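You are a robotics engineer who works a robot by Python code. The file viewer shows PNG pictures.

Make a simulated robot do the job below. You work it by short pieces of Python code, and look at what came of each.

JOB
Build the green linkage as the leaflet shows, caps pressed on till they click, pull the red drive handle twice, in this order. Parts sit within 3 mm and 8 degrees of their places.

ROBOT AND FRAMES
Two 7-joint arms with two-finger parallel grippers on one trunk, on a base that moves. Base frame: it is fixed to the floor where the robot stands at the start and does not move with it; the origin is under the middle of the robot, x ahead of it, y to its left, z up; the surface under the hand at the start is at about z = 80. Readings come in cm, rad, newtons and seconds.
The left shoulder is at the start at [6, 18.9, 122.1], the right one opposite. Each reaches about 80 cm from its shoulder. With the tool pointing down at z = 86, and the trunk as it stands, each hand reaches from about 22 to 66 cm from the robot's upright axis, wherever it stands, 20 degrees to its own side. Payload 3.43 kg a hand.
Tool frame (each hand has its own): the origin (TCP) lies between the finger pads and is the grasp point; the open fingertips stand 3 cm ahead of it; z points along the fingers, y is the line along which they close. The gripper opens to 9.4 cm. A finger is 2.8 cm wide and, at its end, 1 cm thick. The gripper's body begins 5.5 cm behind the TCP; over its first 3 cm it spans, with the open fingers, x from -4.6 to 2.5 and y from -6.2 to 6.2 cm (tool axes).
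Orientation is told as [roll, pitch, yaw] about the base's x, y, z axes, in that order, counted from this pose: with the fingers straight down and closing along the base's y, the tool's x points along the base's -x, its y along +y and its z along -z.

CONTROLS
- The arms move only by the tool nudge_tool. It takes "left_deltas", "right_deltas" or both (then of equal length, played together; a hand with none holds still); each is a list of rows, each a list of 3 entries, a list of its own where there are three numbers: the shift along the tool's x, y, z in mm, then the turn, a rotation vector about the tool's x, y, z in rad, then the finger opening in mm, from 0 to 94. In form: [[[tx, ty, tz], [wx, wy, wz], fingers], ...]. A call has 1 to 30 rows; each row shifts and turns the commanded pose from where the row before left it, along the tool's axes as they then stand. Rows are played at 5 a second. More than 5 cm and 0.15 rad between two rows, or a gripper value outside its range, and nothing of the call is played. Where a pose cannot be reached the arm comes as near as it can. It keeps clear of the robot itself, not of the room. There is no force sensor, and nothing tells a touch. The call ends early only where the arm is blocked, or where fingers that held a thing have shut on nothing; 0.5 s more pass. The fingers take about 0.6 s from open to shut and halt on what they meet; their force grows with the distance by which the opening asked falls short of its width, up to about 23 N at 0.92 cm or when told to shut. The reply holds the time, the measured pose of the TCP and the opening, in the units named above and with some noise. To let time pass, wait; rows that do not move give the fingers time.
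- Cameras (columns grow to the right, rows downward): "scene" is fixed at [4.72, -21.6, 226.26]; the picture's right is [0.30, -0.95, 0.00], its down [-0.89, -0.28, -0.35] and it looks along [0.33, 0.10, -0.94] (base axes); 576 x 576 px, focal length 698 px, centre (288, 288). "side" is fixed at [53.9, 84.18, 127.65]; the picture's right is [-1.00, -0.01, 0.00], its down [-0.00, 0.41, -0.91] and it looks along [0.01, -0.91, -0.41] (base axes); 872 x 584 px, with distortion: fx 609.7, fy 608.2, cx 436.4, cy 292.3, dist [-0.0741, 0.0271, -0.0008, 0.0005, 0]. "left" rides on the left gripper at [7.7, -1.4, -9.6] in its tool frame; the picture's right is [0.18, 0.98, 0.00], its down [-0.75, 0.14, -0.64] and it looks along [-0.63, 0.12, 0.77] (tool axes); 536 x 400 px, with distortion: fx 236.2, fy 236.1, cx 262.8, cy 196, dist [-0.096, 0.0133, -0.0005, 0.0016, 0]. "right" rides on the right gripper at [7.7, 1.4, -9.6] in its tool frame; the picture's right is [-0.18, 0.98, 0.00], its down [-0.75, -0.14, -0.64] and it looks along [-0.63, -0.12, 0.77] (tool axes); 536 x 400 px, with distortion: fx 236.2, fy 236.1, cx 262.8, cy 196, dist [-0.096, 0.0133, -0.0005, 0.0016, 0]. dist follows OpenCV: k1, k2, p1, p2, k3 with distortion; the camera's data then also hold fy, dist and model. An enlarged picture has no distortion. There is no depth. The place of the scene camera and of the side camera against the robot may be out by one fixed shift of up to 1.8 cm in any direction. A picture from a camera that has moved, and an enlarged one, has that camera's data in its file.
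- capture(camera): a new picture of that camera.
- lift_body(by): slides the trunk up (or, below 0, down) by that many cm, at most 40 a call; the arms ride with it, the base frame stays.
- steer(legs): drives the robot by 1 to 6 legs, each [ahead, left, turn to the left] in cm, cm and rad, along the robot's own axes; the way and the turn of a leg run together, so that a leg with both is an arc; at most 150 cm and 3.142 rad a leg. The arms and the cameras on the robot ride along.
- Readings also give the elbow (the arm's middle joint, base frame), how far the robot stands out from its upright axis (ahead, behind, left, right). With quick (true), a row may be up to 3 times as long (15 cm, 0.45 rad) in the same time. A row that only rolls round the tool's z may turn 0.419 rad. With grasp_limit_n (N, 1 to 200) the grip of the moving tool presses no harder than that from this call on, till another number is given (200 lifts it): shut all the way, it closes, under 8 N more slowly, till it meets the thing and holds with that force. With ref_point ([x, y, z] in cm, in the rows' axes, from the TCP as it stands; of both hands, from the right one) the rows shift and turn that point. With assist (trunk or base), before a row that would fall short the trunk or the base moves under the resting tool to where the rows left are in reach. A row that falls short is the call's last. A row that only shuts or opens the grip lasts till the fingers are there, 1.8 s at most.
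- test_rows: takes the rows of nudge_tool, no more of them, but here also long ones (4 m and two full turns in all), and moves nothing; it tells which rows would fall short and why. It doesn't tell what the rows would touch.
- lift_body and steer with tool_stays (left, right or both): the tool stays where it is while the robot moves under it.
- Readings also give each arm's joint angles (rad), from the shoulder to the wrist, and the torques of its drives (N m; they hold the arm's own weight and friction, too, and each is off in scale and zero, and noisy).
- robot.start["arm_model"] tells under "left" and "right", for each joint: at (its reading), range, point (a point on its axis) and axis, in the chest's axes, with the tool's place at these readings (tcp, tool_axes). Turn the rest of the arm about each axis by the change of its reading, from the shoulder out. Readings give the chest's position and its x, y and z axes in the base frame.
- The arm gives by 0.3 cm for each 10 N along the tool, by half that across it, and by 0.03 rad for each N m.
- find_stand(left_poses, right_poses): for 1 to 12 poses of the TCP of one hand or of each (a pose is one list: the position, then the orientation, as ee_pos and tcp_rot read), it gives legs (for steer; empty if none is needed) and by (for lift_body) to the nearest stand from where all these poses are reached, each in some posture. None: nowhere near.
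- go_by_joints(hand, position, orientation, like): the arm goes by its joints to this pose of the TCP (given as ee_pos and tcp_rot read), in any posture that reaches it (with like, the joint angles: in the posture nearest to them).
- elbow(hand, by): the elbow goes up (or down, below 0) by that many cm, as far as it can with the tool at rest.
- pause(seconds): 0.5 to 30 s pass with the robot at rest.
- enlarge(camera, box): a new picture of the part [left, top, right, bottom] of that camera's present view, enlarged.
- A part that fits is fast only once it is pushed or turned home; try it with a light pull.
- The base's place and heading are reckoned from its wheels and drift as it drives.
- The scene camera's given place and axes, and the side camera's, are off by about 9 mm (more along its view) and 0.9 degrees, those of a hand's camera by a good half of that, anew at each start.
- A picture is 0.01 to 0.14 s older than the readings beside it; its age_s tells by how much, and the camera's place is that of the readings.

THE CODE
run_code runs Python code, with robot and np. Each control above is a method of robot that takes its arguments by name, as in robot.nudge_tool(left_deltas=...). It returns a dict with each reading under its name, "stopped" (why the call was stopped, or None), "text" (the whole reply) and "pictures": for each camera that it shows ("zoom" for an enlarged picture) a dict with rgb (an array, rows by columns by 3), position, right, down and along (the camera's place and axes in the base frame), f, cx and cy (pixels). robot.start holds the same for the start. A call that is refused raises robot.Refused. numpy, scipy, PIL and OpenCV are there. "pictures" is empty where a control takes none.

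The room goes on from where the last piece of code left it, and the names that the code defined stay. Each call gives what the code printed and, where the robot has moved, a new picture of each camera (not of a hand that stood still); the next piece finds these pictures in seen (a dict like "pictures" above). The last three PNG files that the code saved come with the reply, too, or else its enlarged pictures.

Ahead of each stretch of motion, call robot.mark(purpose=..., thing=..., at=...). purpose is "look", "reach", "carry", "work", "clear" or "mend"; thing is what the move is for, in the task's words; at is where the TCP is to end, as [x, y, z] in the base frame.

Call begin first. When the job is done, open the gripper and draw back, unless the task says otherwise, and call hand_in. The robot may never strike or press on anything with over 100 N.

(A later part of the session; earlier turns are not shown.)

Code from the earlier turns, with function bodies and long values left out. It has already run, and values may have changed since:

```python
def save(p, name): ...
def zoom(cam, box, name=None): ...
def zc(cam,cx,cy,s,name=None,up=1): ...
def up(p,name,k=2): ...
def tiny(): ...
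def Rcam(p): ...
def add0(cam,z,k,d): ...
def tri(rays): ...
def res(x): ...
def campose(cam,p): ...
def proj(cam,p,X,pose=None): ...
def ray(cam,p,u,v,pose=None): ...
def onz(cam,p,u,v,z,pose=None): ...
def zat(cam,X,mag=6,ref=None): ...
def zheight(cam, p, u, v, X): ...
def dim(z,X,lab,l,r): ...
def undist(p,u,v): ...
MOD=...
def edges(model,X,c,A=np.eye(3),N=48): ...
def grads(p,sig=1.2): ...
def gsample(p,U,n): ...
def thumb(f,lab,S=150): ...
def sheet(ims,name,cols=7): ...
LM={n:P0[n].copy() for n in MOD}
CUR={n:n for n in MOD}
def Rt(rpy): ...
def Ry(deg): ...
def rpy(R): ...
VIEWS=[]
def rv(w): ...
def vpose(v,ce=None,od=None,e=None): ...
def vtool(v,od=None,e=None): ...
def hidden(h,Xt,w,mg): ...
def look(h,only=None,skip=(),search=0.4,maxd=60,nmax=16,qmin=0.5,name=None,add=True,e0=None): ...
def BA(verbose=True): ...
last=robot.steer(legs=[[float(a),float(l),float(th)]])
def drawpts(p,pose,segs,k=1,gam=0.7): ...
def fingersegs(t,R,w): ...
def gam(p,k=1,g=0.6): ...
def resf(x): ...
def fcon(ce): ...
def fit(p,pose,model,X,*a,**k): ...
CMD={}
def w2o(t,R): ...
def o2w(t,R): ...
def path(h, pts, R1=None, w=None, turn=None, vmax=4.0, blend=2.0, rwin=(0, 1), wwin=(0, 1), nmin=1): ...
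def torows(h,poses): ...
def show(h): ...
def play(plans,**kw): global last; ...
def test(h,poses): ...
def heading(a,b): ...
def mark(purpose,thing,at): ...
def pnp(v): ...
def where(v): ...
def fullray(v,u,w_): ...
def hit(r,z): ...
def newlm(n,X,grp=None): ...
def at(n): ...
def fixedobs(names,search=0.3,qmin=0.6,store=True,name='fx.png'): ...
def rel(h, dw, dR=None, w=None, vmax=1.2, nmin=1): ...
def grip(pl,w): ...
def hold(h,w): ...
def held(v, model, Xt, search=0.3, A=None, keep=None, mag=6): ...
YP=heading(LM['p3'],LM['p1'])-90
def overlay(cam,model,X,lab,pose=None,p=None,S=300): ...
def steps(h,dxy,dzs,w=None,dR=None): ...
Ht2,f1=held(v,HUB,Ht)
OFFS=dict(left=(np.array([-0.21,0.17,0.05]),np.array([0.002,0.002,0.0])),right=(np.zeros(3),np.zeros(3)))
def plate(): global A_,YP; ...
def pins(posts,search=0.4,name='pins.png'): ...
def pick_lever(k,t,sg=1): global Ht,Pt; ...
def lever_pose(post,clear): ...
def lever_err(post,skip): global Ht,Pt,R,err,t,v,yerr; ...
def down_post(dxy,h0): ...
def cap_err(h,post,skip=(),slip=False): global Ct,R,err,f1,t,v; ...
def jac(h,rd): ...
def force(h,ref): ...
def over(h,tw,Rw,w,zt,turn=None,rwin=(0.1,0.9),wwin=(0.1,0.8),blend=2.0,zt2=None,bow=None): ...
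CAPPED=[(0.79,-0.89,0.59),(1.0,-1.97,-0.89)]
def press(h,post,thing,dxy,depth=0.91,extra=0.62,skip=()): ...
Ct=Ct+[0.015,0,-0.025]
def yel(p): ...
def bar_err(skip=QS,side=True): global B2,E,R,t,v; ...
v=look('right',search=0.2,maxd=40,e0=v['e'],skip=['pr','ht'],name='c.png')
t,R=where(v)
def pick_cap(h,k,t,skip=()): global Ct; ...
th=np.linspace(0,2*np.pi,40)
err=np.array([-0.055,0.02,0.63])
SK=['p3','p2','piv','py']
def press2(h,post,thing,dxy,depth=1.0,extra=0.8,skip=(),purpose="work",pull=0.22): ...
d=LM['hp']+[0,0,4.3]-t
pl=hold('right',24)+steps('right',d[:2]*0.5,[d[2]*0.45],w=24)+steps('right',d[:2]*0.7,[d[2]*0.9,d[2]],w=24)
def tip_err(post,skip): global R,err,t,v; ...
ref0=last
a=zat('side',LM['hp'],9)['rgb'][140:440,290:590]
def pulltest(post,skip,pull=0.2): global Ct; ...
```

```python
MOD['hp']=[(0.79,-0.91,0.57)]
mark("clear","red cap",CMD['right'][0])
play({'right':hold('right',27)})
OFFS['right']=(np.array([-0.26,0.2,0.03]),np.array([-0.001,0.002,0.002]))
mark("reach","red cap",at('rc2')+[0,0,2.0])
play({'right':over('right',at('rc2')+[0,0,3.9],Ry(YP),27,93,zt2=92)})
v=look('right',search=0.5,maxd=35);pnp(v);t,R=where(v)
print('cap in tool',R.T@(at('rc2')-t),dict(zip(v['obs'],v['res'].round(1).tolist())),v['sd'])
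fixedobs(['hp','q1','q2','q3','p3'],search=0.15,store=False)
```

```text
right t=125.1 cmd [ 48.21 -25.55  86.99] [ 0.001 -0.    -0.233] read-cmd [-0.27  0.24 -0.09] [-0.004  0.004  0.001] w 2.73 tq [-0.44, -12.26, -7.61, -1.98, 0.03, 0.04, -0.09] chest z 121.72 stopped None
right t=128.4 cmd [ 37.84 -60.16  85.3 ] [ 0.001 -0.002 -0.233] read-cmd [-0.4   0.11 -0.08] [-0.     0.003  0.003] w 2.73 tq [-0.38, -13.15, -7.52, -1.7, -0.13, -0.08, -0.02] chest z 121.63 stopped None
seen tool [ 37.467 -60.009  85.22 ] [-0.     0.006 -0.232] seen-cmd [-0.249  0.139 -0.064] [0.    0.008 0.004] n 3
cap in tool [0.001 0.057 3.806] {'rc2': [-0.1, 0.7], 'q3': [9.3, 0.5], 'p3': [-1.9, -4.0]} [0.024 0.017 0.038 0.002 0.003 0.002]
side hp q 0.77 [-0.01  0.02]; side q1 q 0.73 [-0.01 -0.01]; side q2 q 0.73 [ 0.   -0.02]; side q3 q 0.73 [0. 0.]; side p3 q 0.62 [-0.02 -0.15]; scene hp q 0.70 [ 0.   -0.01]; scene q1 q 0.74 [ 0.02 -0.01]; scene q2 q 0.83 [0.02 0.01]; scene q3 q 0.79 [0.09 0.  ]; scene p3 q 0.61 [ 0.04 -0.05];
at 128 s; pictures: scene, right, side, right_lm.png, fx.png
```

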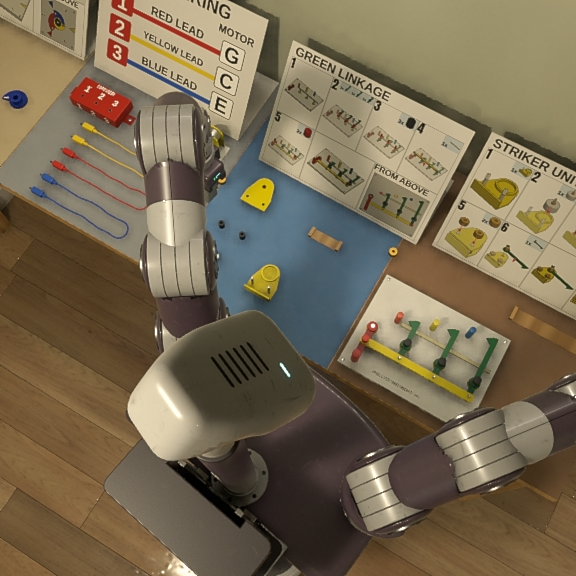

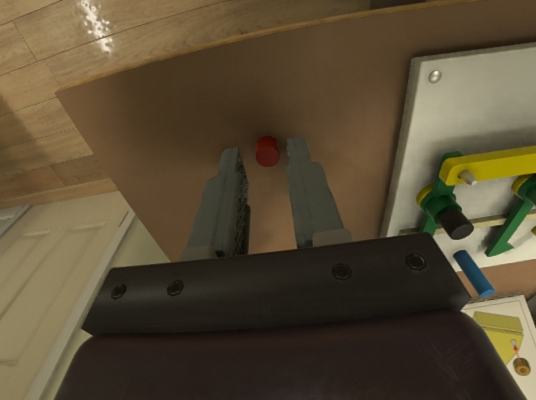

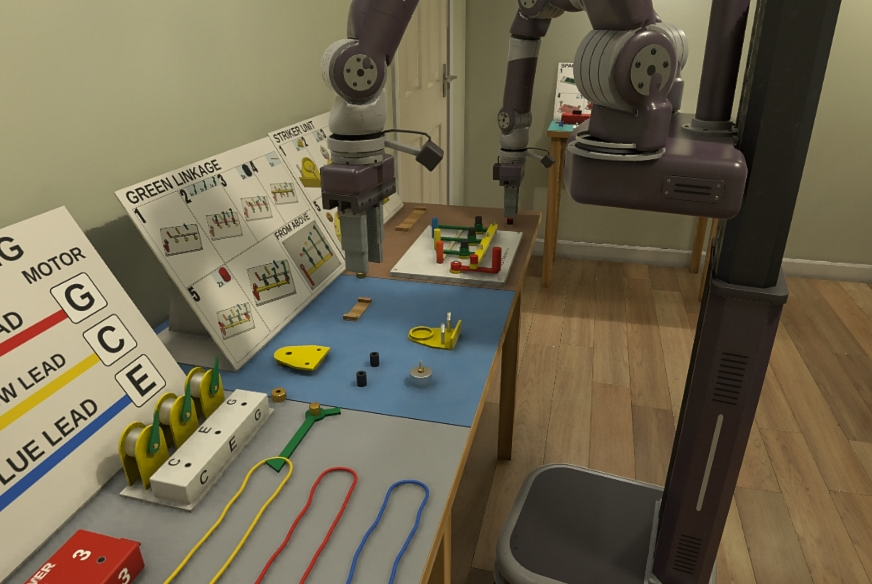

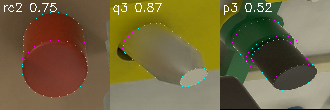

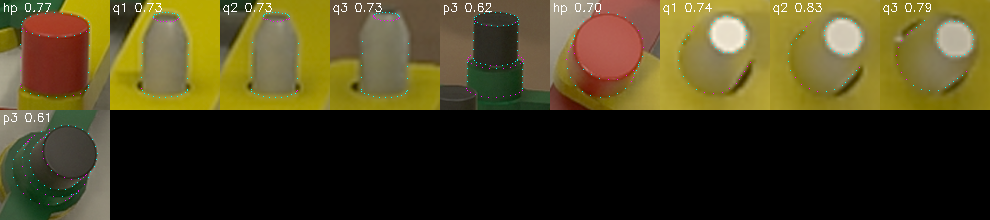

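```python
VIEWS.pop();vrc2=v
ims=[]
for n in ('p1','p2','p3'):
    p=zat('side',LM[n]+[0,0,-1],24);ims.append(drawpts(p,campose('side',p),[LM[n]+np.c_[.79*np.cos(th),.79*np.sin(th),th*0+0.63],LM[n]+np.c_[1.0*np.cos(th),1.0*np.sin(th),th*0-0.88][:20]],gam=0.55)[40:560,270:600])
    overlay('side',CAPPED[:1],LM[n],n+' cap');overlay('side',CAPPED[1:],LM[n],n+' hub');overlay('scene',[(0.79,.63,.63)],LM[n],n+' scene top')
save(np.hstack(ims),'a.png')
```

```text
p1 cap shift [ 0.01  -0.008] s 0.020 q 0.66
p1 hub shift [-0.007 -0.   ] s -0.009 q 0.54
p1 scene top shift [ 0.025 -0.013] s -0.003 q 0.83
p2 cap shift [ 0.028 -0.014] s 0.002 q 0.70
p2 hub shift [-0.026 -0.002] s -0.010 q 0.58
p2 scene top shift [ 0.006 -0.012] s 0.002 q 0.83
p3 cap shift [-0.023 -0.145] s -0.010 q 0.90
p3 hub shift [-0.023 -0.002] s -0.015 q 0.64
p3 scene top shift [ 0.051 -0.07 ] s -0.004 q 0.81
at 128 s; pictures: a.png
```

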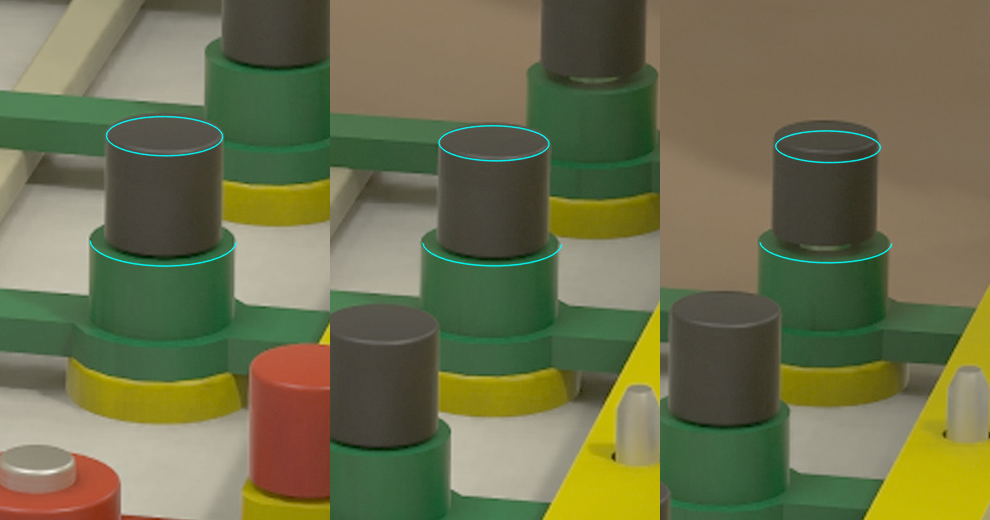

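```python
MOD['p3']=[(0.79,-0.70,0.78),(1.0,-1.97,-0.88)]
for n in ('q1','q2','q3'): newlm(n,LM[n],'hp')
fixedobs(['q1','q2','q3'],search=0.15)
v=look('right',search=0.25,maxd=35,e0=vrc2['e'])
mark("mend","black cap",LM['p3']+[0,0,3.63])
play({'right':over('right',LM['p3']+[0,0,4.5],Ry(YP),0,91,blend=1.2,wwin=(0.25,0.8))})
v=look('right',search=0.4,maxd=32,skip=['p3']);BA();plate();t,R=where(v)
err=t+R@[0,0,3]-LM['p3'];print('tips - post',err,'q3',at('q3')-LM['q3']);ref0=last
save(zat('side',LM['p3'],9)['rgb'][140:440,290:590],'a.png')
```

```text
right t=130.1 cmd [ 46.23 -49.71  88.74] [ 0.001 -0.002 -0.233] read-cmd [-0.19  0.4  -0.22] [0.004 0.002 0.   ] w 0.0 tq [-0.13, -13.24, -7.52, -1.72, -0.05, -0.06, -0.05] chest z 121.63 stopped None
rms 0.49 outl []
left [-0.136 -0.375  0.385] [ 0.011  1.989 -3.37 ] +- [0.016 0.021 0.02 ]
right [-0.191 -0.112  0.09 ] [ 1.663 -0.449  0.978] +- [0.02  0.026 0.021]
odo [-0.012  0.086  0.011] [ 0.456  0.261 -2.788]
seen tool [ 45.985 -49.445  88.611] [ 0.004  0.002 -0.236] seen-cmd [-0.135  0.261 -0.121] [0.003 0.003 0.   ] n 6
tips - post [0.106 0.08  1.341] q3 [ 0.004 -0.072  0.   ]
at 130 s; pictures: scene, right, side, fx.png, right_lm.png, a.png
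```

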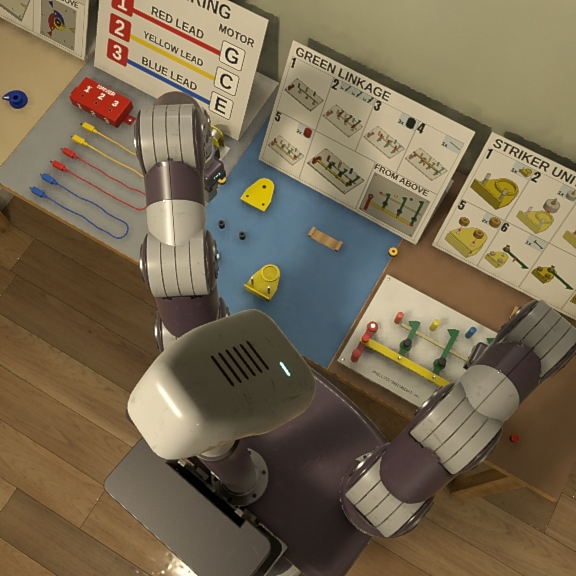

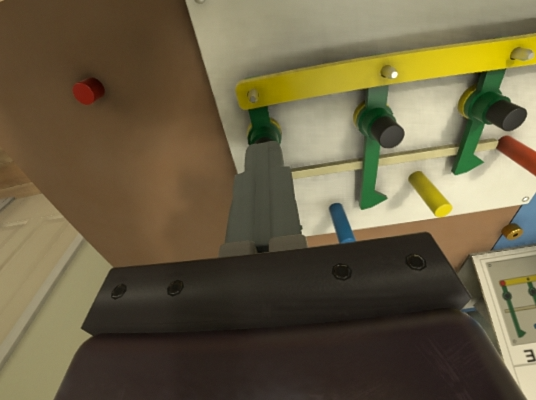

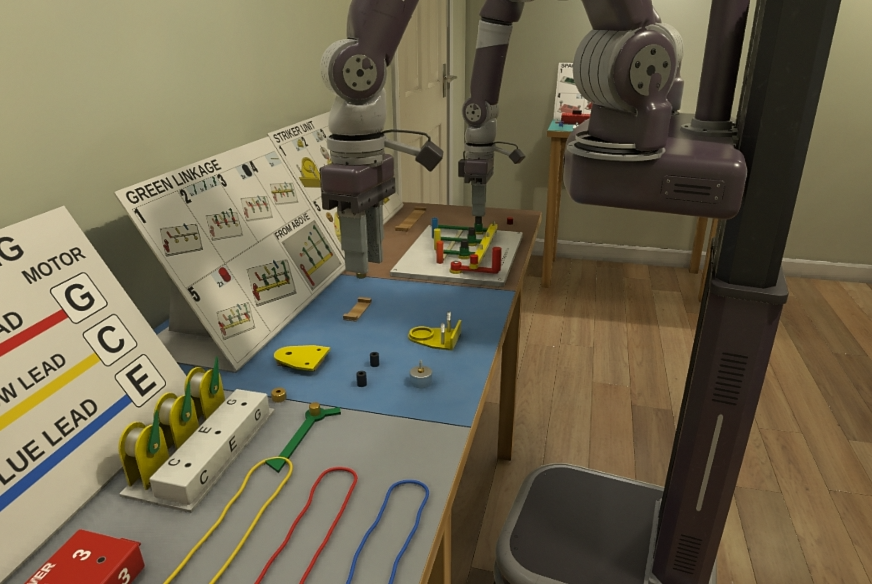

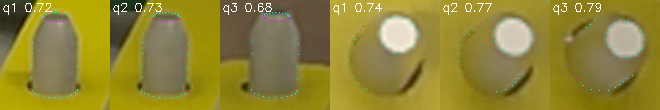

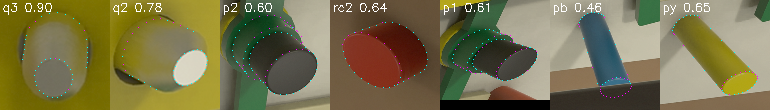

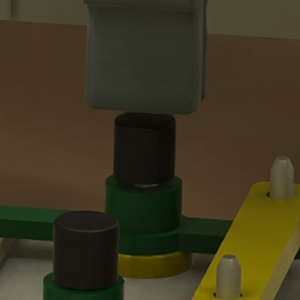

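```python
play({'right':steps('right',[-0.08,-0.07],[-0.35,-0.7,-1.1,-1.5,-1.7])})
force('right',ref0);tip_err('p3',['pb'])
play({'right':steps('right',[0,0],[0.6,1.2,1.55,1.7])})
tip_err('p3',['pb'])
sheet([overlay('side',CAPPED[:1],LM['p3'],'cap'),zat('side',LM['p3'],9)['rgb'][140:440,290:590]],'a.png')
```

```text
right t=131.3 cmd [ 46.15 -49.78  87.04] [ 0.001 -0.002 -0.233] read-cmd [-0.3   0.28  0.98] [-0.001  0.     0.002] w 0.0 tq [-0.81, -4.35, -2.64, -1.43, -0.07, -0.74, -0.04] chest z 121.76 stopped None
force on hand [-3.4  0.3 27.6]
seen tool [ 45.847 -49.554  88.042] [ 0.002 -0.002 -0.235] seen-cmd [-0.194  0.222  1.011] [ 0.001 -0.     0.001] n 5
tips - pin tip [-0.023 -0.037  0.773] res 0.7482166605595516
right t=133.0 cmd [ 46.15 -49.78  88.74] [ 0.001 -0.002 -0.233] read-cmd [-0.29  0.16 -0.14] [0.004 0.002 0.001] w 0.0 tq [-0.55, -12.49, -7.56, -1.99, -0.08, -0.04, -0.03] chest z 121.67 stopped None
seen tool [ 45.816 -49.568  88.632] [ 0.005  0.002 -0.235] seen-cmd [-0.225  0.208 -0.099] [0.004 0.003 0.001] n 6
tips - pin tip [-0.064 -0.041  1.363] res 0.5473192245941704
cap shift [ 0.012 -0.038] s -0.007 q 0.79
at 133 s; pictures: scene, side, right_lm.png, a.png
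```

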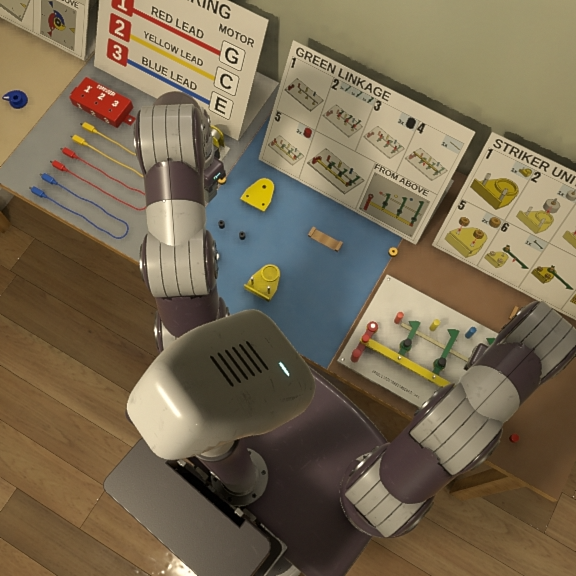

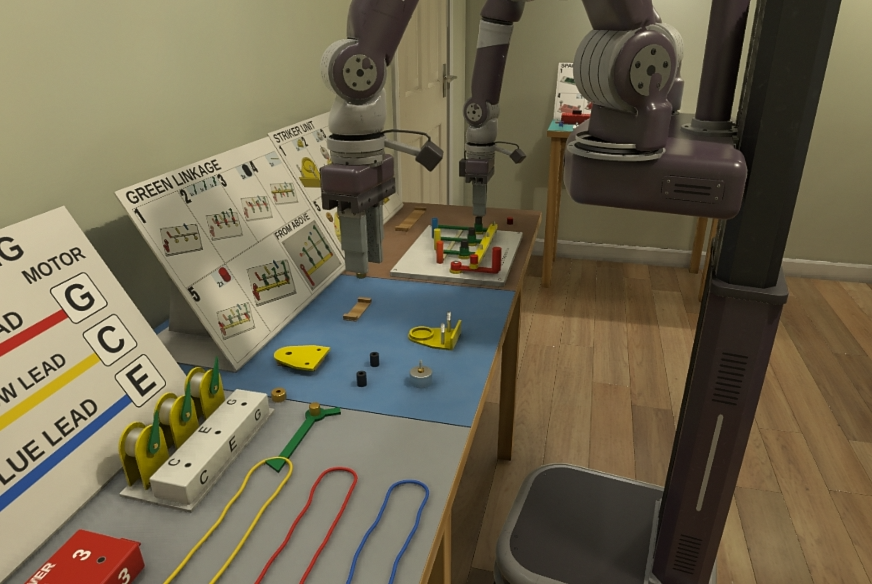

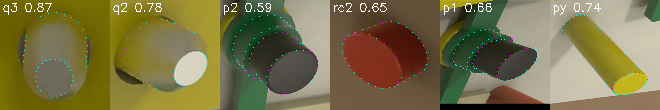

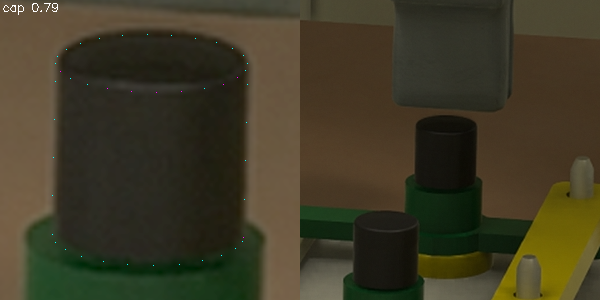

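```python
MOD['p3']=CAPPED
def pulltest(post,skip,thing,top,pull=0.14):
    global Ct
    d=LM[post]+[0,0,top+2.0]-t
    mark("work",thing,t+d)
    play({'right':grip(hold('right',25)+steps('right',d[:2]*0.7,[d[2]*0.45,d[2]*0.85,d[2]],w=25),0)})
    Ct=np.array([0,-0.035,2.0]);ref=last
    cap_err('right',post,skip=skip);z0=err[2];t0=t.copy();a=thumb(f1,'gripped',300)
    play({'right':steps('right',[0,0],[pull*0.6,pull])});force('right',ref)
    cap_err('right',post,skip=skip,slip=True);print('cap rose by',err[2]-z0,'hand rose by',t[2]-t0[2])
    sheet([a,thumb(f1,'pulled',300)],'a.png')
pulltest('p3',['pb'],'black cap',0.64)
```

```text
right t=134.9 cmd [ 46.2  -49.74  87.02] [ 0.001 -0.002 -0.233] read-cmd [-0.19  0.29 -0.11] [0.004 0.006 0.001] w 1.47 tq [-0.34, -13.57, -7.94, -2.02, 0.04, -0.13, -0.08] chest z 121.66 stopped None
seen tool [ 45.927 -49.519  86.911] [ 0.005  0.005 -0.234] seen-cmd [-0.157  0.218 -0.098] [0.005 0.006 0.002] n 6
cap in tool [ 0.057 -0.017  2.   ] s -0.001 q 0.51 res 0.7 cap bottom - tip [-0.024  0.011 -0.858]
right t=135.8 cmd [ 46.2  -49.74  87.16] [ 0.001 -0.002 -0.233] read-cmd [-0.17  0.35 -0.02] [0.001 0.003 0.   ] w 1.47 tq [-0.84, -12.19, -7.56, -1.91, -0.07, 0.12, -0.05] chest z 121.68 stopped None
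force on hand [ 0.5 -0.8  1.3]
seen tool [ 45.916 -49.463  87.19 ] [ 0.003  0.001 -0.235] seen-cmd [-0.168  0.273  0.042] [0.002 0.003 0.001] n 5
cap in tool [ 0.057 -0.013  2.001] s -0.001 q 0.43 res 0.9 cap bottom - tip [-0.022  0.059 -0.58 ]
cap rose by 0.27811069462487126 hand rose by 0.2797515611052006
at 136 s; pictures: scene, right, side, right_lm.png, a.png
```

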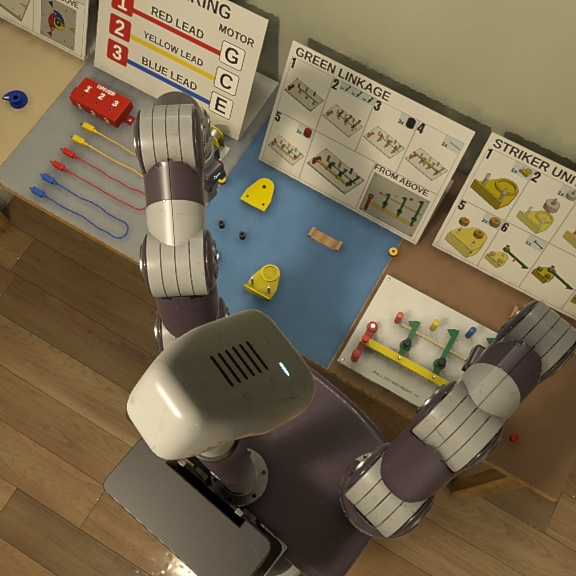

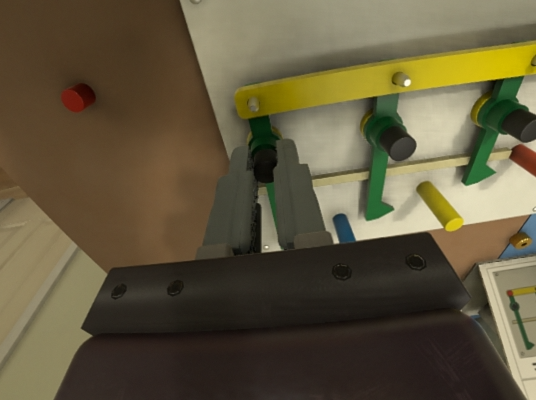

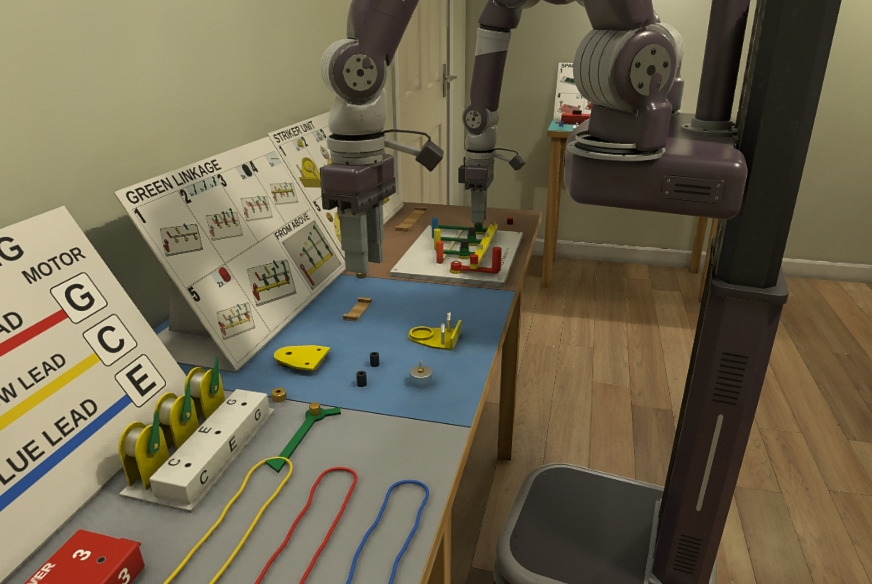

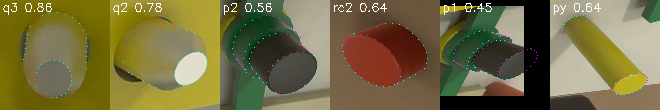

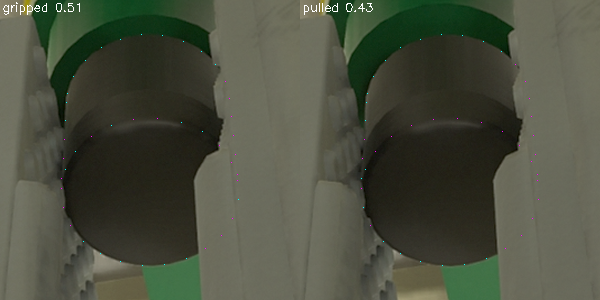

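```python
SK=['pb']
mark("mend","black cap",t+[0,0,1.3])
play({'right':steps('right',[0,0],[0.4,0.9,1.2,1.3])})
cap_err('right','p3',skip=SK);ref0=last;n0=t-o2w(*CMD['right'][:2])[0]
assert np.hypot(*err[:2])<0.15
h0=err[2];e=-h0-0.87-0.55
mark("mend","black cap",t+[0,0,-h0-0.87])
play({'right':steps('right',-0.8*(err[:2]-[-0.02,0.01]),[-h0+0.25,-h0-0.05,-h0-0.35,-h0-0.65,-h0-0.95,e+0.2,e])})
force('right',ref0);cap_err('right','p3',slip=True,skip=SK);print('defl',t-o2w(*CMD['right'][:2])[0]-n0);sheet([thumb(f1,'pressed',300)],'a.png')
```

```text
right t=136.9 cmd [ 46.2  -49.74  88.46] [ 0.001 -0.002 -0.233] read-cmd [-0.23  0.19 -0.22] [0.001 0.005 0.   ] w 1.47 tq [-0.35, -12.86, -7.81, -1.94, -0.03, 0.03, -0.07] chest z 121.67 stopped None
seen tool [ 45.944 -49.524  88.409] [ 0.004  0.003 -0.235] seen-cmd [-0.14   0.213 -0.04 ] [0.003 0.004 0.001] n 6
cap in tool [ 0.054 -0.013  2.001] s -0.001 q 0.47 res 0.7 cap bottom - tip [0.004 0.003 0.639]
right t=138.4 cmd [ 46.18 -49.74  86.4 ] [ 0.001 -0.002 -0.233] read-cmd [-0.24  0.18  0.44] [0.001 0.003 0.   ] w 1.47 tq [-0.14, -7.86, -4.87, -1.51, -0.07, -0.17, -0.09] chest z 121.68 stopped None
force on hand [-0.5  1.1 14.8]
seen tool [ 45.916 -49.515  86.914] [ 0.003  0.003 -0.235] seen-cmd [-0.149  0.216  0.524] [0.003 0.004 0.001] n 6
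cap in tool [ 0.054 -0.016  2.005] s -0.002 q 0.48 res 0.8 cap bottom - tip [-0.025  0.008 -0.859]
defl [-0.009  0.003  0.564]
at 138 s; pictures: scene, side, right_lm.png, a.png
```

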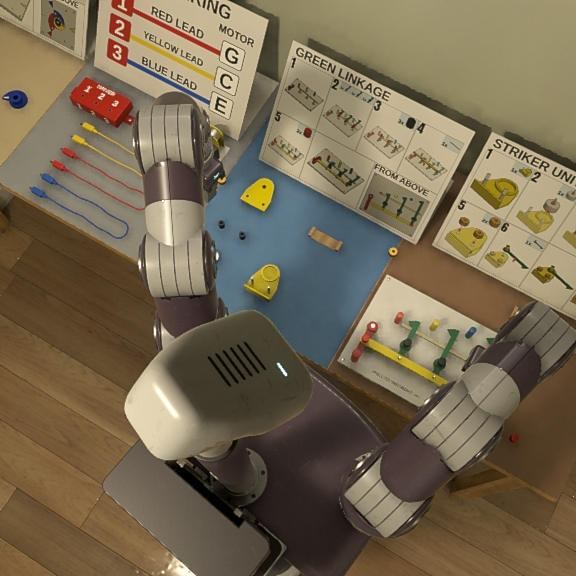

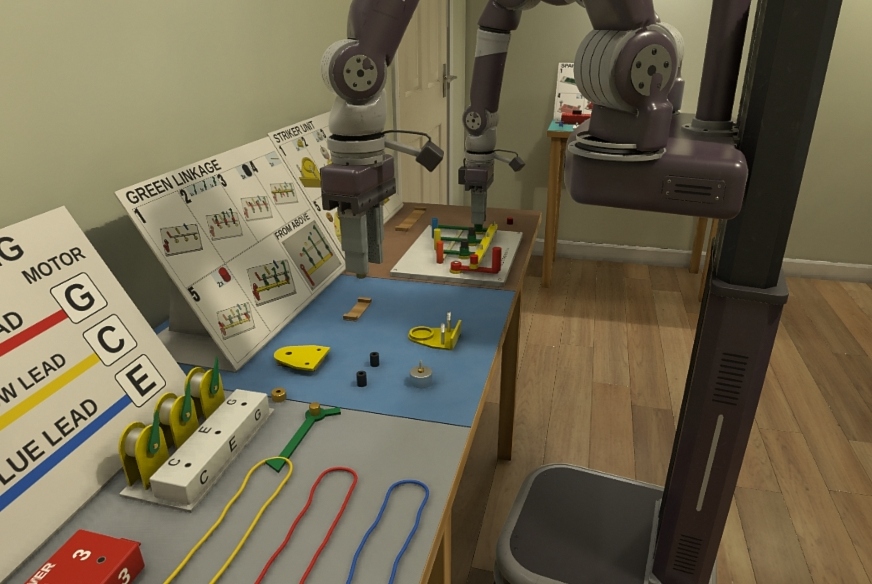

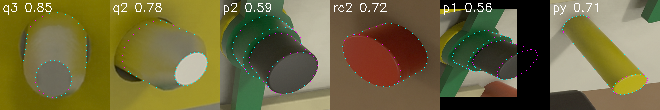

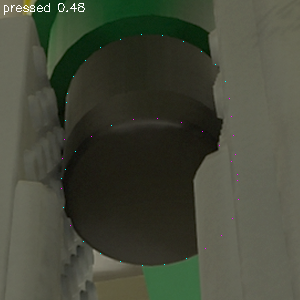

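```python
mark("work","black cap",t)
z0=err[2]
for dz in ([0.35,0.56,0.65],[0.08],[0.08],[0.1]):
    play({'right':steps('right',[0,0],dz)})
    force('right',ref0);cap_err('right','p3',slip=True,skip=SK);print('defl',t-o2w(*CMD['right'][:2])[0]-n0,'rose',err[2]-z0)
    if err[2]-z0>0.05: break
sheet([thumb(f1,'pulled',300)],'a.png')
```

```text
right t=139.2 cmd [ 46.18 -49.73  87.05] [ 0.001 -0.002 -0.233] read-cmd [-0.25  0.17 -0.2 ] [0.002 0.002 0.003] w 1.47 tq [-0.24, -13.74, -6.89, -0.3, -0.07, 0.7, 0.0] chest z 121.65 stopped None
force on hand [ 3.  -1.  -4.1]
seen tool [ 45.906 -49.521  86.917] [ 0.005  0.002 -0.234] seen-cmd [-0.159  0.21  -0.123] [0.004 0.003 0.002] n 6
cap in tool [ 0.054 -0.016  2.005] s -0.001 q 0.49 res 0.7 cap bottom - tip [-0.031  0.005 -0.858]
defl [-0.019 -0.003 -0.084] rose 0.0017125704561777866
right t=139.8 cmd [ 46.18 -49.73  87.13] [ 0.001 -0.002 -0.233] read-cmd [-0.34 -0.02 -0.15] [0.003 0.001 0.003] w 1.47 tq [0.03, -12.21, -7.04, -1.22, -0.18, 0.35, -0.02] chest z 121.69 stopped None
force on hand [2.1 0.9 0.3]
seen tool [ 45.867 -49.539  87.154] [ 0.005  0.003 -0.234] seen-cmd [-0.198  0.192  0.034] [0.005 0.004 0.002] n 6
cap in tool [ 0.054 -0.014  2.007] s -0.001 q 0.49 res 0.8 cap bottom - tip [-0.072 -0.009 -0.623]
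defl [-0.058 -0.021  0.073] rose 0.23677355042339343
at 140 s; pictures: scene, side, right_lm.png, a.png
```

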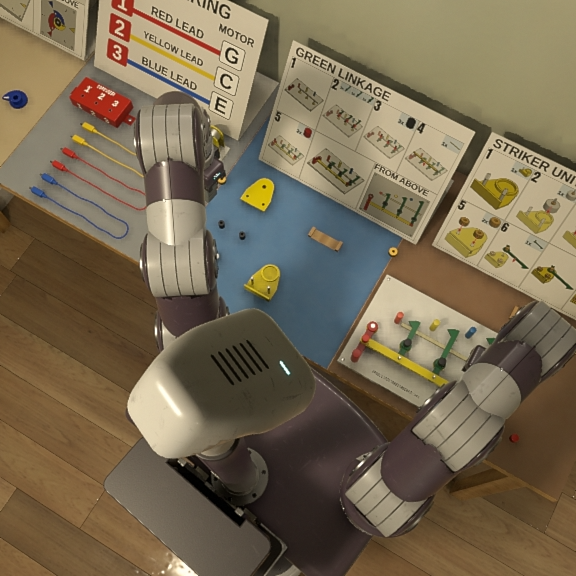

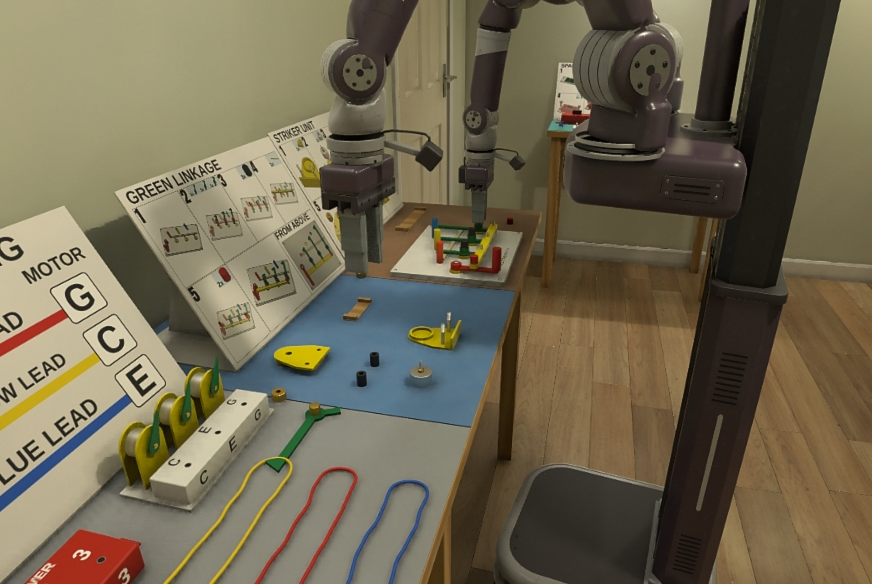

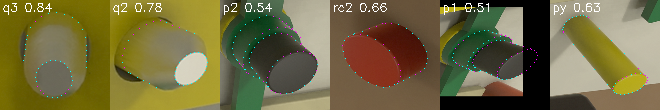

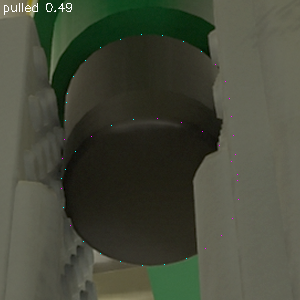

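```python
def press3(post,thing,depth,purpose="work",aim=(0,0),extra=0.52,pull=0.05):
    ref=last;n0=t-o2w(*CMD['right'][:2])[0]
    assert np.hypot(*err[:2])<0.17
    h0=err[2];e=-h0-depth-extra
    mark(purpose,thing,t+[0,0,-h0-depth])
    play({'right':steps('right',-0.8*(err[:2]-aim),[-h0+0.25,-h0-0.05,-h0-0.35,-h0-0.65,-h0-0.95,e+0.2,e])})
    force('right',ref);cap_err('right',post,slip=True,skip=SK);df=t-o2w(*CMD['right'][:2])[0]-n0;print('defl',df);z0=err[2];ims=[thumb(f1,'pressed',300)]
    if z0<-depth+0.08:
        play({'right':steps('right',[0,0],[df[2]*0.55,df[2]*0.9,df[2]+pull])})
        force('right',ref);cap_err('right',post,slip=True,skip=SK);print('defl',t-o2w(*CMD['right'][:2])[0]-n0,'rose',err[2]-z0)
    sheet(ims+[thumb(f1,'now',300)],'a.png')
mark("mend","black cap",t+[0,0,1.3])
play({'right':steps('right',[0,0],[0.4,0.9,1.2,1.3])})
cap_err('right','p3',skip=SK)
press3('p3','black cap',0.86,"mend",aim=(-0.025,0.008),extra=0.58)
```

```text
right t=141.0 cmd [ 46.18 -49.73  88.43] [ 0.001 -0.002 -0.233] read-cmd [-0.3   0.38 -0.2 ] [0.002 0.005 0.001] w 1.47 tq [-0.63, -13.11, -7.41, -1.76, -0.11, -0.07, -0.05] chest z 121.66 stopped None
seen tool [ 45.814 -49.493  88.325] [ 0.004  0.004 -0.235] seen-cmd [-0.251  0.238 -0.095] [0.004 0.005 0.001] n 6
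cap in tool [ 0.052 -0.014  2.007] s -0.001 q 0.48 res 0.6 cap bottom - tip [-0.126  0.034  0.548]
right t=142.5 cmd [ 46.26 -49.76  86.45] [ 0.001 -0.002 -0.233] read-cmd [-0.28  0.22  0.47] [-0.     0.007  0.003] w 1.47 tq [-0.72, -7.47, -4.77, -1.8, -0.01, -0.53, -0.05] chest z 121.69 stopped None
force on hand [-2.2  0.3 17. ]
seen tool [ 45.92  -49.511  86.915] [ 0.002  0.003 -0.235] seen-cmd [-0.226  0.241  0.483] [0.002 0.005 0.002] n 5
cap in tool [ 0.052 -0.017  2.007] s -0.001 q 0.45 res 0.6 cap bottom - tip [-0.022  0.007 -0.862]
defl [0.024 0.003 0.578]
right t=143.4 cmd [ 46.26 -49.76  87.07] [ 0.001 -0.002 -0.233] read-cmd [-0.28  0.21 -0.16] [0.002 0.007 0.003] w 1.47 tq [-0.16, -15.13, -8.47, -2.05, -0.01, -0.02, -0.08] chest z 121.66 stopped None
force on hand [ 0.4  0.3 -5.6]
seen tool [ 45.92  -49.523  86.912] [ 0.004  0.005 -0.234] seen-cmd [-0.226  0.229 -0.148] [0.004 0.006 0.002] n 6
cap in tool [ 0.052 -0.015  2.003] s -0.001 q 0.51 res 0.7 cap bottom - tip [-0.025  0.004 -0.86 ]
defl [ 0.024 -0.009 -0.053] rose 0.0018626775336940682
at 143 s; pictures: scene, side, right_lm.png, a.png
```

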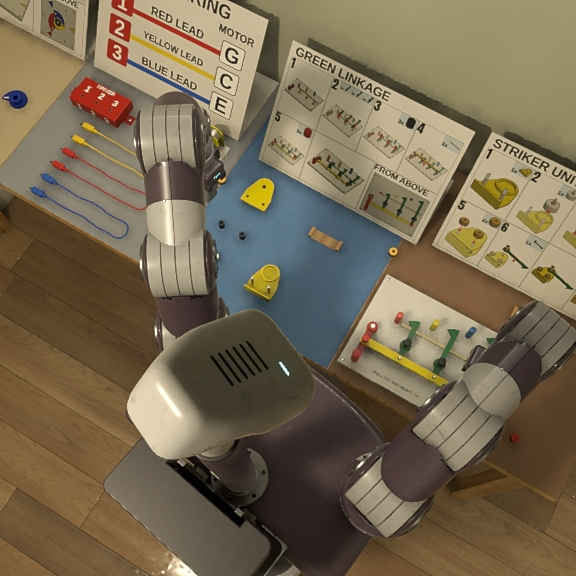

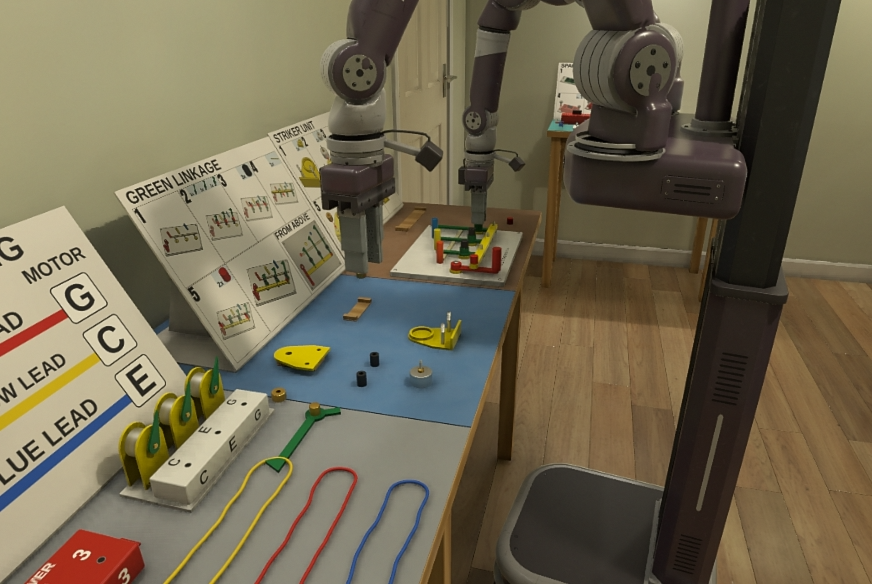

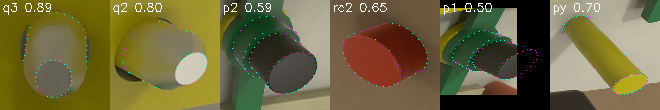

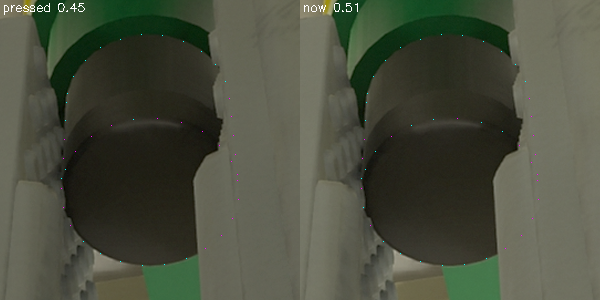

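```python
mark("clear","black cap",CMD['right'][0])
play({'right':grip(steps('right',[0,0],[-0.22]),27)})
OFFS['right']=(np.array([-0.22,0.2,-0.05]),np.array([0.002,0.005,0.002]))
mark("reach","red cap",at('rc2')+[0,0,2.0])
play({'right':over('right',at('rc2')+[0,0,3.9],Ry(YP),27,91,zt2=90,blend=1.3)})
v=look('right',search=0.5,maxd=35);pnp(v);t,R=where(v)
print('cap in tool',R.T@(at('rc2')-t),dict(zip(v['obs'],v['res'].round(1).tolist())),v['sd'])
def capcheck(reds=('hp',)):
    sheet([overlay('side',CAPPED[:1],LM[n],n,S=200) for n in ('p1','p2','p3')]+[overlay('side',MOD['hp'],at(n),n,S=200) for n in reds],'a.png')
capcheck()
```

```text
right t=144.3 cmd [ 46.26 -49.76  86.85] [ 0.001 -0.002 -0.233] read-cmd [-0.2   0.19 -0.11] [0.002 0.008 0.001] w 2.66 tq [-0.16, -13.33, -7.71, -1.71, -0.03, 0.02, -0.08] chest z 121.69 stopped None
right t=146.3 cmd [ 37.82 -60.16  85.39] [-0.001 -0.006 -0.233] read-cmd [-0.45  0.   -0.23] [ 0.003 -0.     0.002] w 2.66 tq [-0.78, -13.72, -7.33, -1.6, -0.12, -0.08, -0.04] chest z 121.75 stopped None
seen tool [ 37.353 -59.992  85.348] [ 0.003 -0.003 -0.232] seen-cmd [-0.321  0.142 -0.025] [0.004 0.002 0.004] n 2
cap in tool [-0.075  0.069  3.925] {'rc2': [-0.2, -0.1], 'q3#38': [0.1, -0.0]} [0.018 0.014 0.024 0.002 0.002 0.001]
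p1 shift [ 0.006 -0.004] s 0.019 q 0.63
p2 shift [ 0.027 -0.015] s 0.002 q 0.66
p3 shift [ 0.014 -0.023] s -0.007 q 0.80
hp shift [-0.014  0.019] s 0.027 q 0.76
at 146 s; pictures: scene, right, side, right_lm.png, a.png
```

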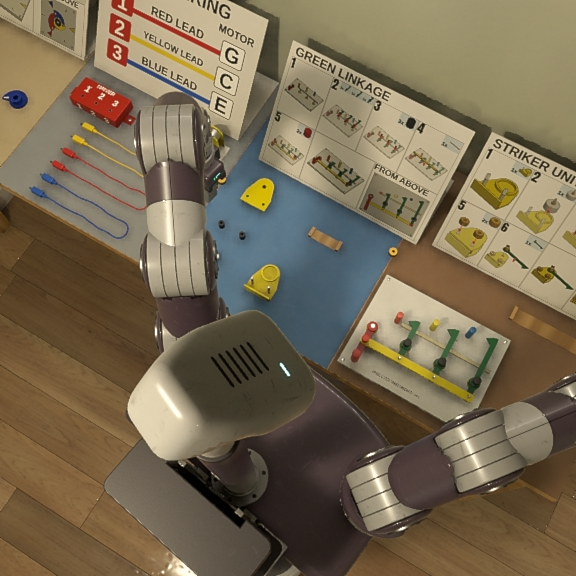

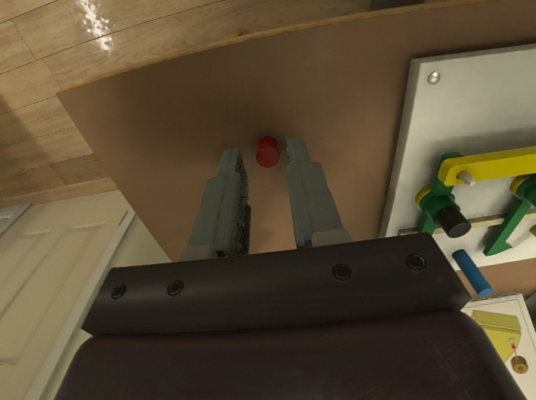

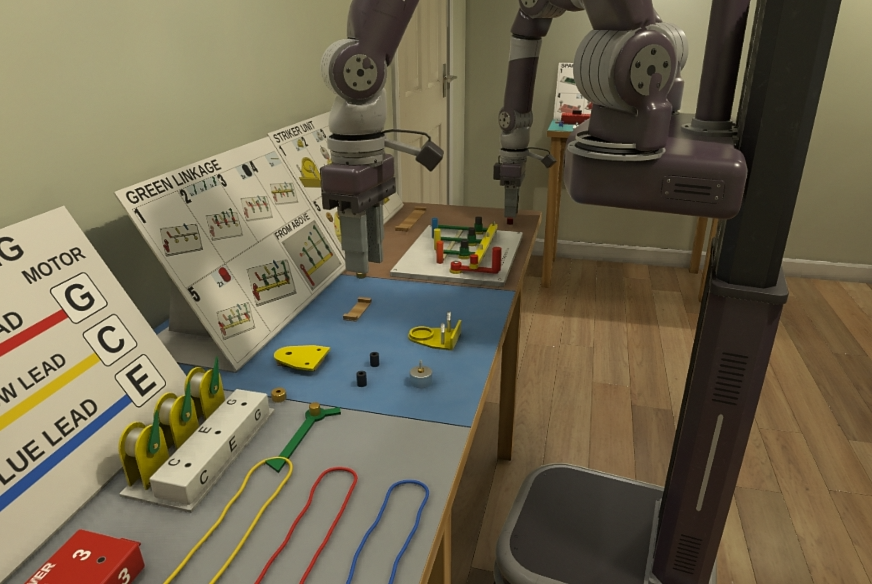

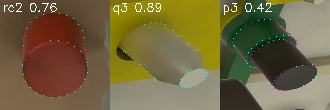

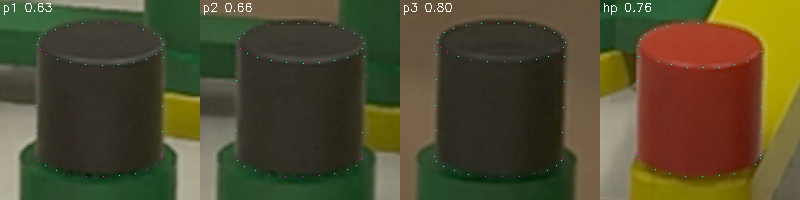

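```python
pick_cap('right','rc2',t,skip=['pb'])
Q3=CUR['q3'];SK=['pb','q3','p3']
OFFS['right']=(np.array([-0.22,0.22,-0.07]),np.array([0.003,0.004,0.002]))
tw=LM[Q3]+[0,0,0.55+1.5]-Ry(YP)@Ct
mark("carry","red cap",tw-[0,0,1.5])
play({'right':over('right',tw,Ry(YP),0,90,zt2=90.5,blend=1.4)})
cap_err('right',Q3,skip=SK);print(dict(zip(v['obs'],v['res'].round(1).tolist())),v['sd'])
p=zat('side',LM[Q3]+[0,0,1],14);a=drawpts(p,campose('side',p),fingersegs(t,R,1.67))[90:486,240:640]
pose=vpose(v);u=proj(0,v['ref'],LM[Q3],pose);p=zoom('right',[u[0]-30,u[1]-22,u[0]+30,u[1]+23])
b=drawpts(p,pose,[LM[Q3]+np.c_[.3*np.cos(th),.3*np.sin(th),th*0-1.02]])
save(np.hstack([a,b]),'a.png')
```

```text
right t=148.0 cmd [ 37.92 -60.1   83.41] [-0.001 -0.006 -0.233] read-cmd [-0.29  0.2  -0.15] [0.002 0.001 0.002] w 1.48 tq [-0.23, -13.77, -7.43, -1.57, -0.01, 0.0, -0.09] chest z 121.75 stopped None
seen tool [ 37.486 -59.921  83.406] [ 0.001 -0.001 -0.232] seen-cmd [-0.29   0.155  0.009] [0.003 0.004 0.004] n 1
cap [-0.014 -0.025  1.984] 0.00920640469047114 0.7282608695652174 was [ 0.029 -0.023  1.984]
right t=149.9 cmd [ 42.71 -48.92  88.38] [-0.002 -0.005 -0.233] read-cmd [-0.36  0.3  -0.21] [0.003 0.    0.004] w 1.48 tq [-0.16, -11.72, -7.09, -1.65, -0.02, -0.1, -0.07] chest z 121.75 stopped None
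seen tool [ 42.299 -48.665  88.326] [ 0.     0.001 -0.233] seen-cmd [-0.302  0.242 -0.045] [0.004 0.004 0.003] n 5
cap in tool [-0.018 -0.024  1.984] s 0.011 q 0.58 res 0.8 cap bottom - tip [-0.08   0.024  0.575]
{'q2#37': [-0.2, 0.1], 'p2': [0.2, -0.0], 'q1#36': [0.0, -0.1], 'p1': [0.8, -0.0], 'pr': [-0.6, -0.2]} [0.026 0.014 0.035 0.002 0.002 0.001]
at 150 s; pictures: scene, right, side, right_lm.png, a.png
```

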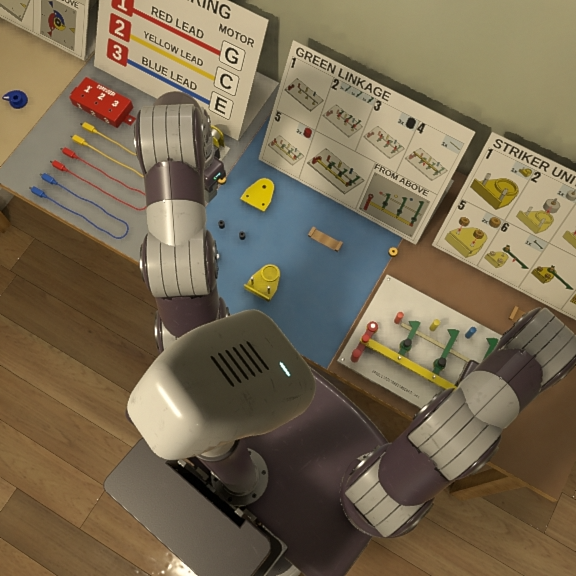

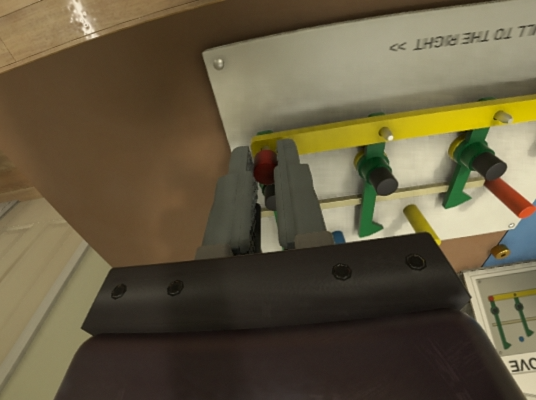

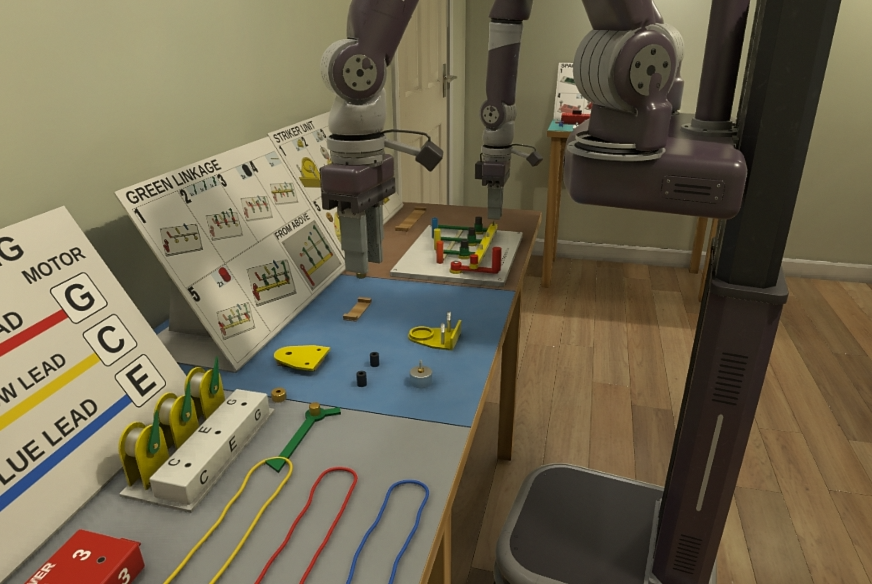

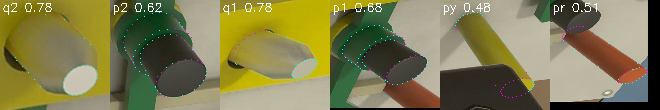

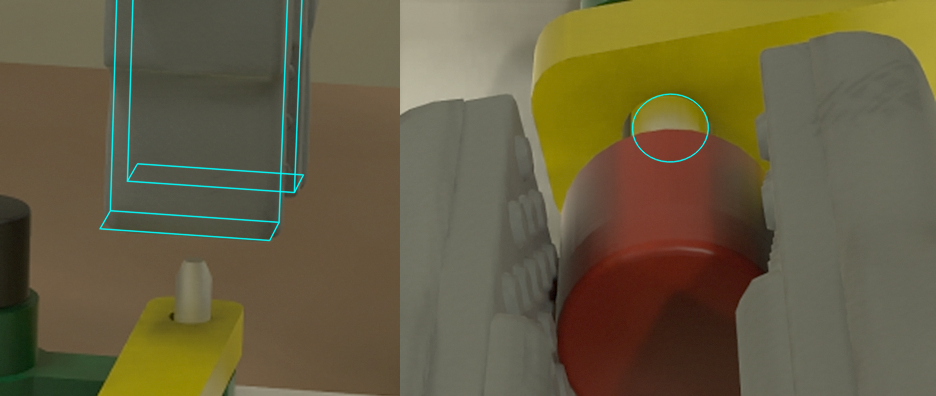

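```python
SK=['pb','q3','p3','py','pr']
press3(Q3,'red cap',0.96,extra=0.52,pull=0.06)
```

```text
right t=151.5 cmd [ 42.78 -48.94  86.33] [-0.002 -0.005 -0.233] read-cmd [-0.33  0.26  0.16] [0.003 0.    0.002] w 1.48 tq [-1.06, -9.93, -6.04, -2.21, -0.01, -0.46, -0.09] chest z 121.72 stopped None
force on hand [-2.9 -1.6  8.3]
seen tool [ 42.414 -48.68   86.556] [ 0.001 -0.001 -0.233] seen-cmd [-0.251  0.245  0.239] [0.004 0.003 0.003] n 3
cap in tool [-0.018 -0.026  1.986] s 0.008 q 0.55 res 1.6 cap bottom - tip [ 0.04   0.009 -1.198]
defl [0.051 0.004 0.284]
right t=152.3 cmd [ 42.78 -48.94  86.67] [-0.002 -0.005 -0.233] read-cmd [-0.27  0.18 -0.03] [0.003 0.    0.002] w 1.48 tq [-0.15, -12.2, -7.26, -1.25, -0.14, 0.06, 0.0] chest z 121.62 stopped None
force on hand [ 0.9 -0.  -2.5]
seen tool [ 42.47  -48.705  86.681] [ 0.001 -0.    -0.231] seen-cmd [-0.196  0.22   0.019] [0.004 0.003 0.005] n 3
cap in tool [-0.018 -0.025  1.985] s 0.010 q 0.63 res 0.5 cap bottom - tip [ 0.094 -0.015 -1.072]
defl [ 0.107 -0.021  0.065] rose 0.12602257900684322
at 152 s; pictures: scene, right, side, right_lm.png, a.png
```

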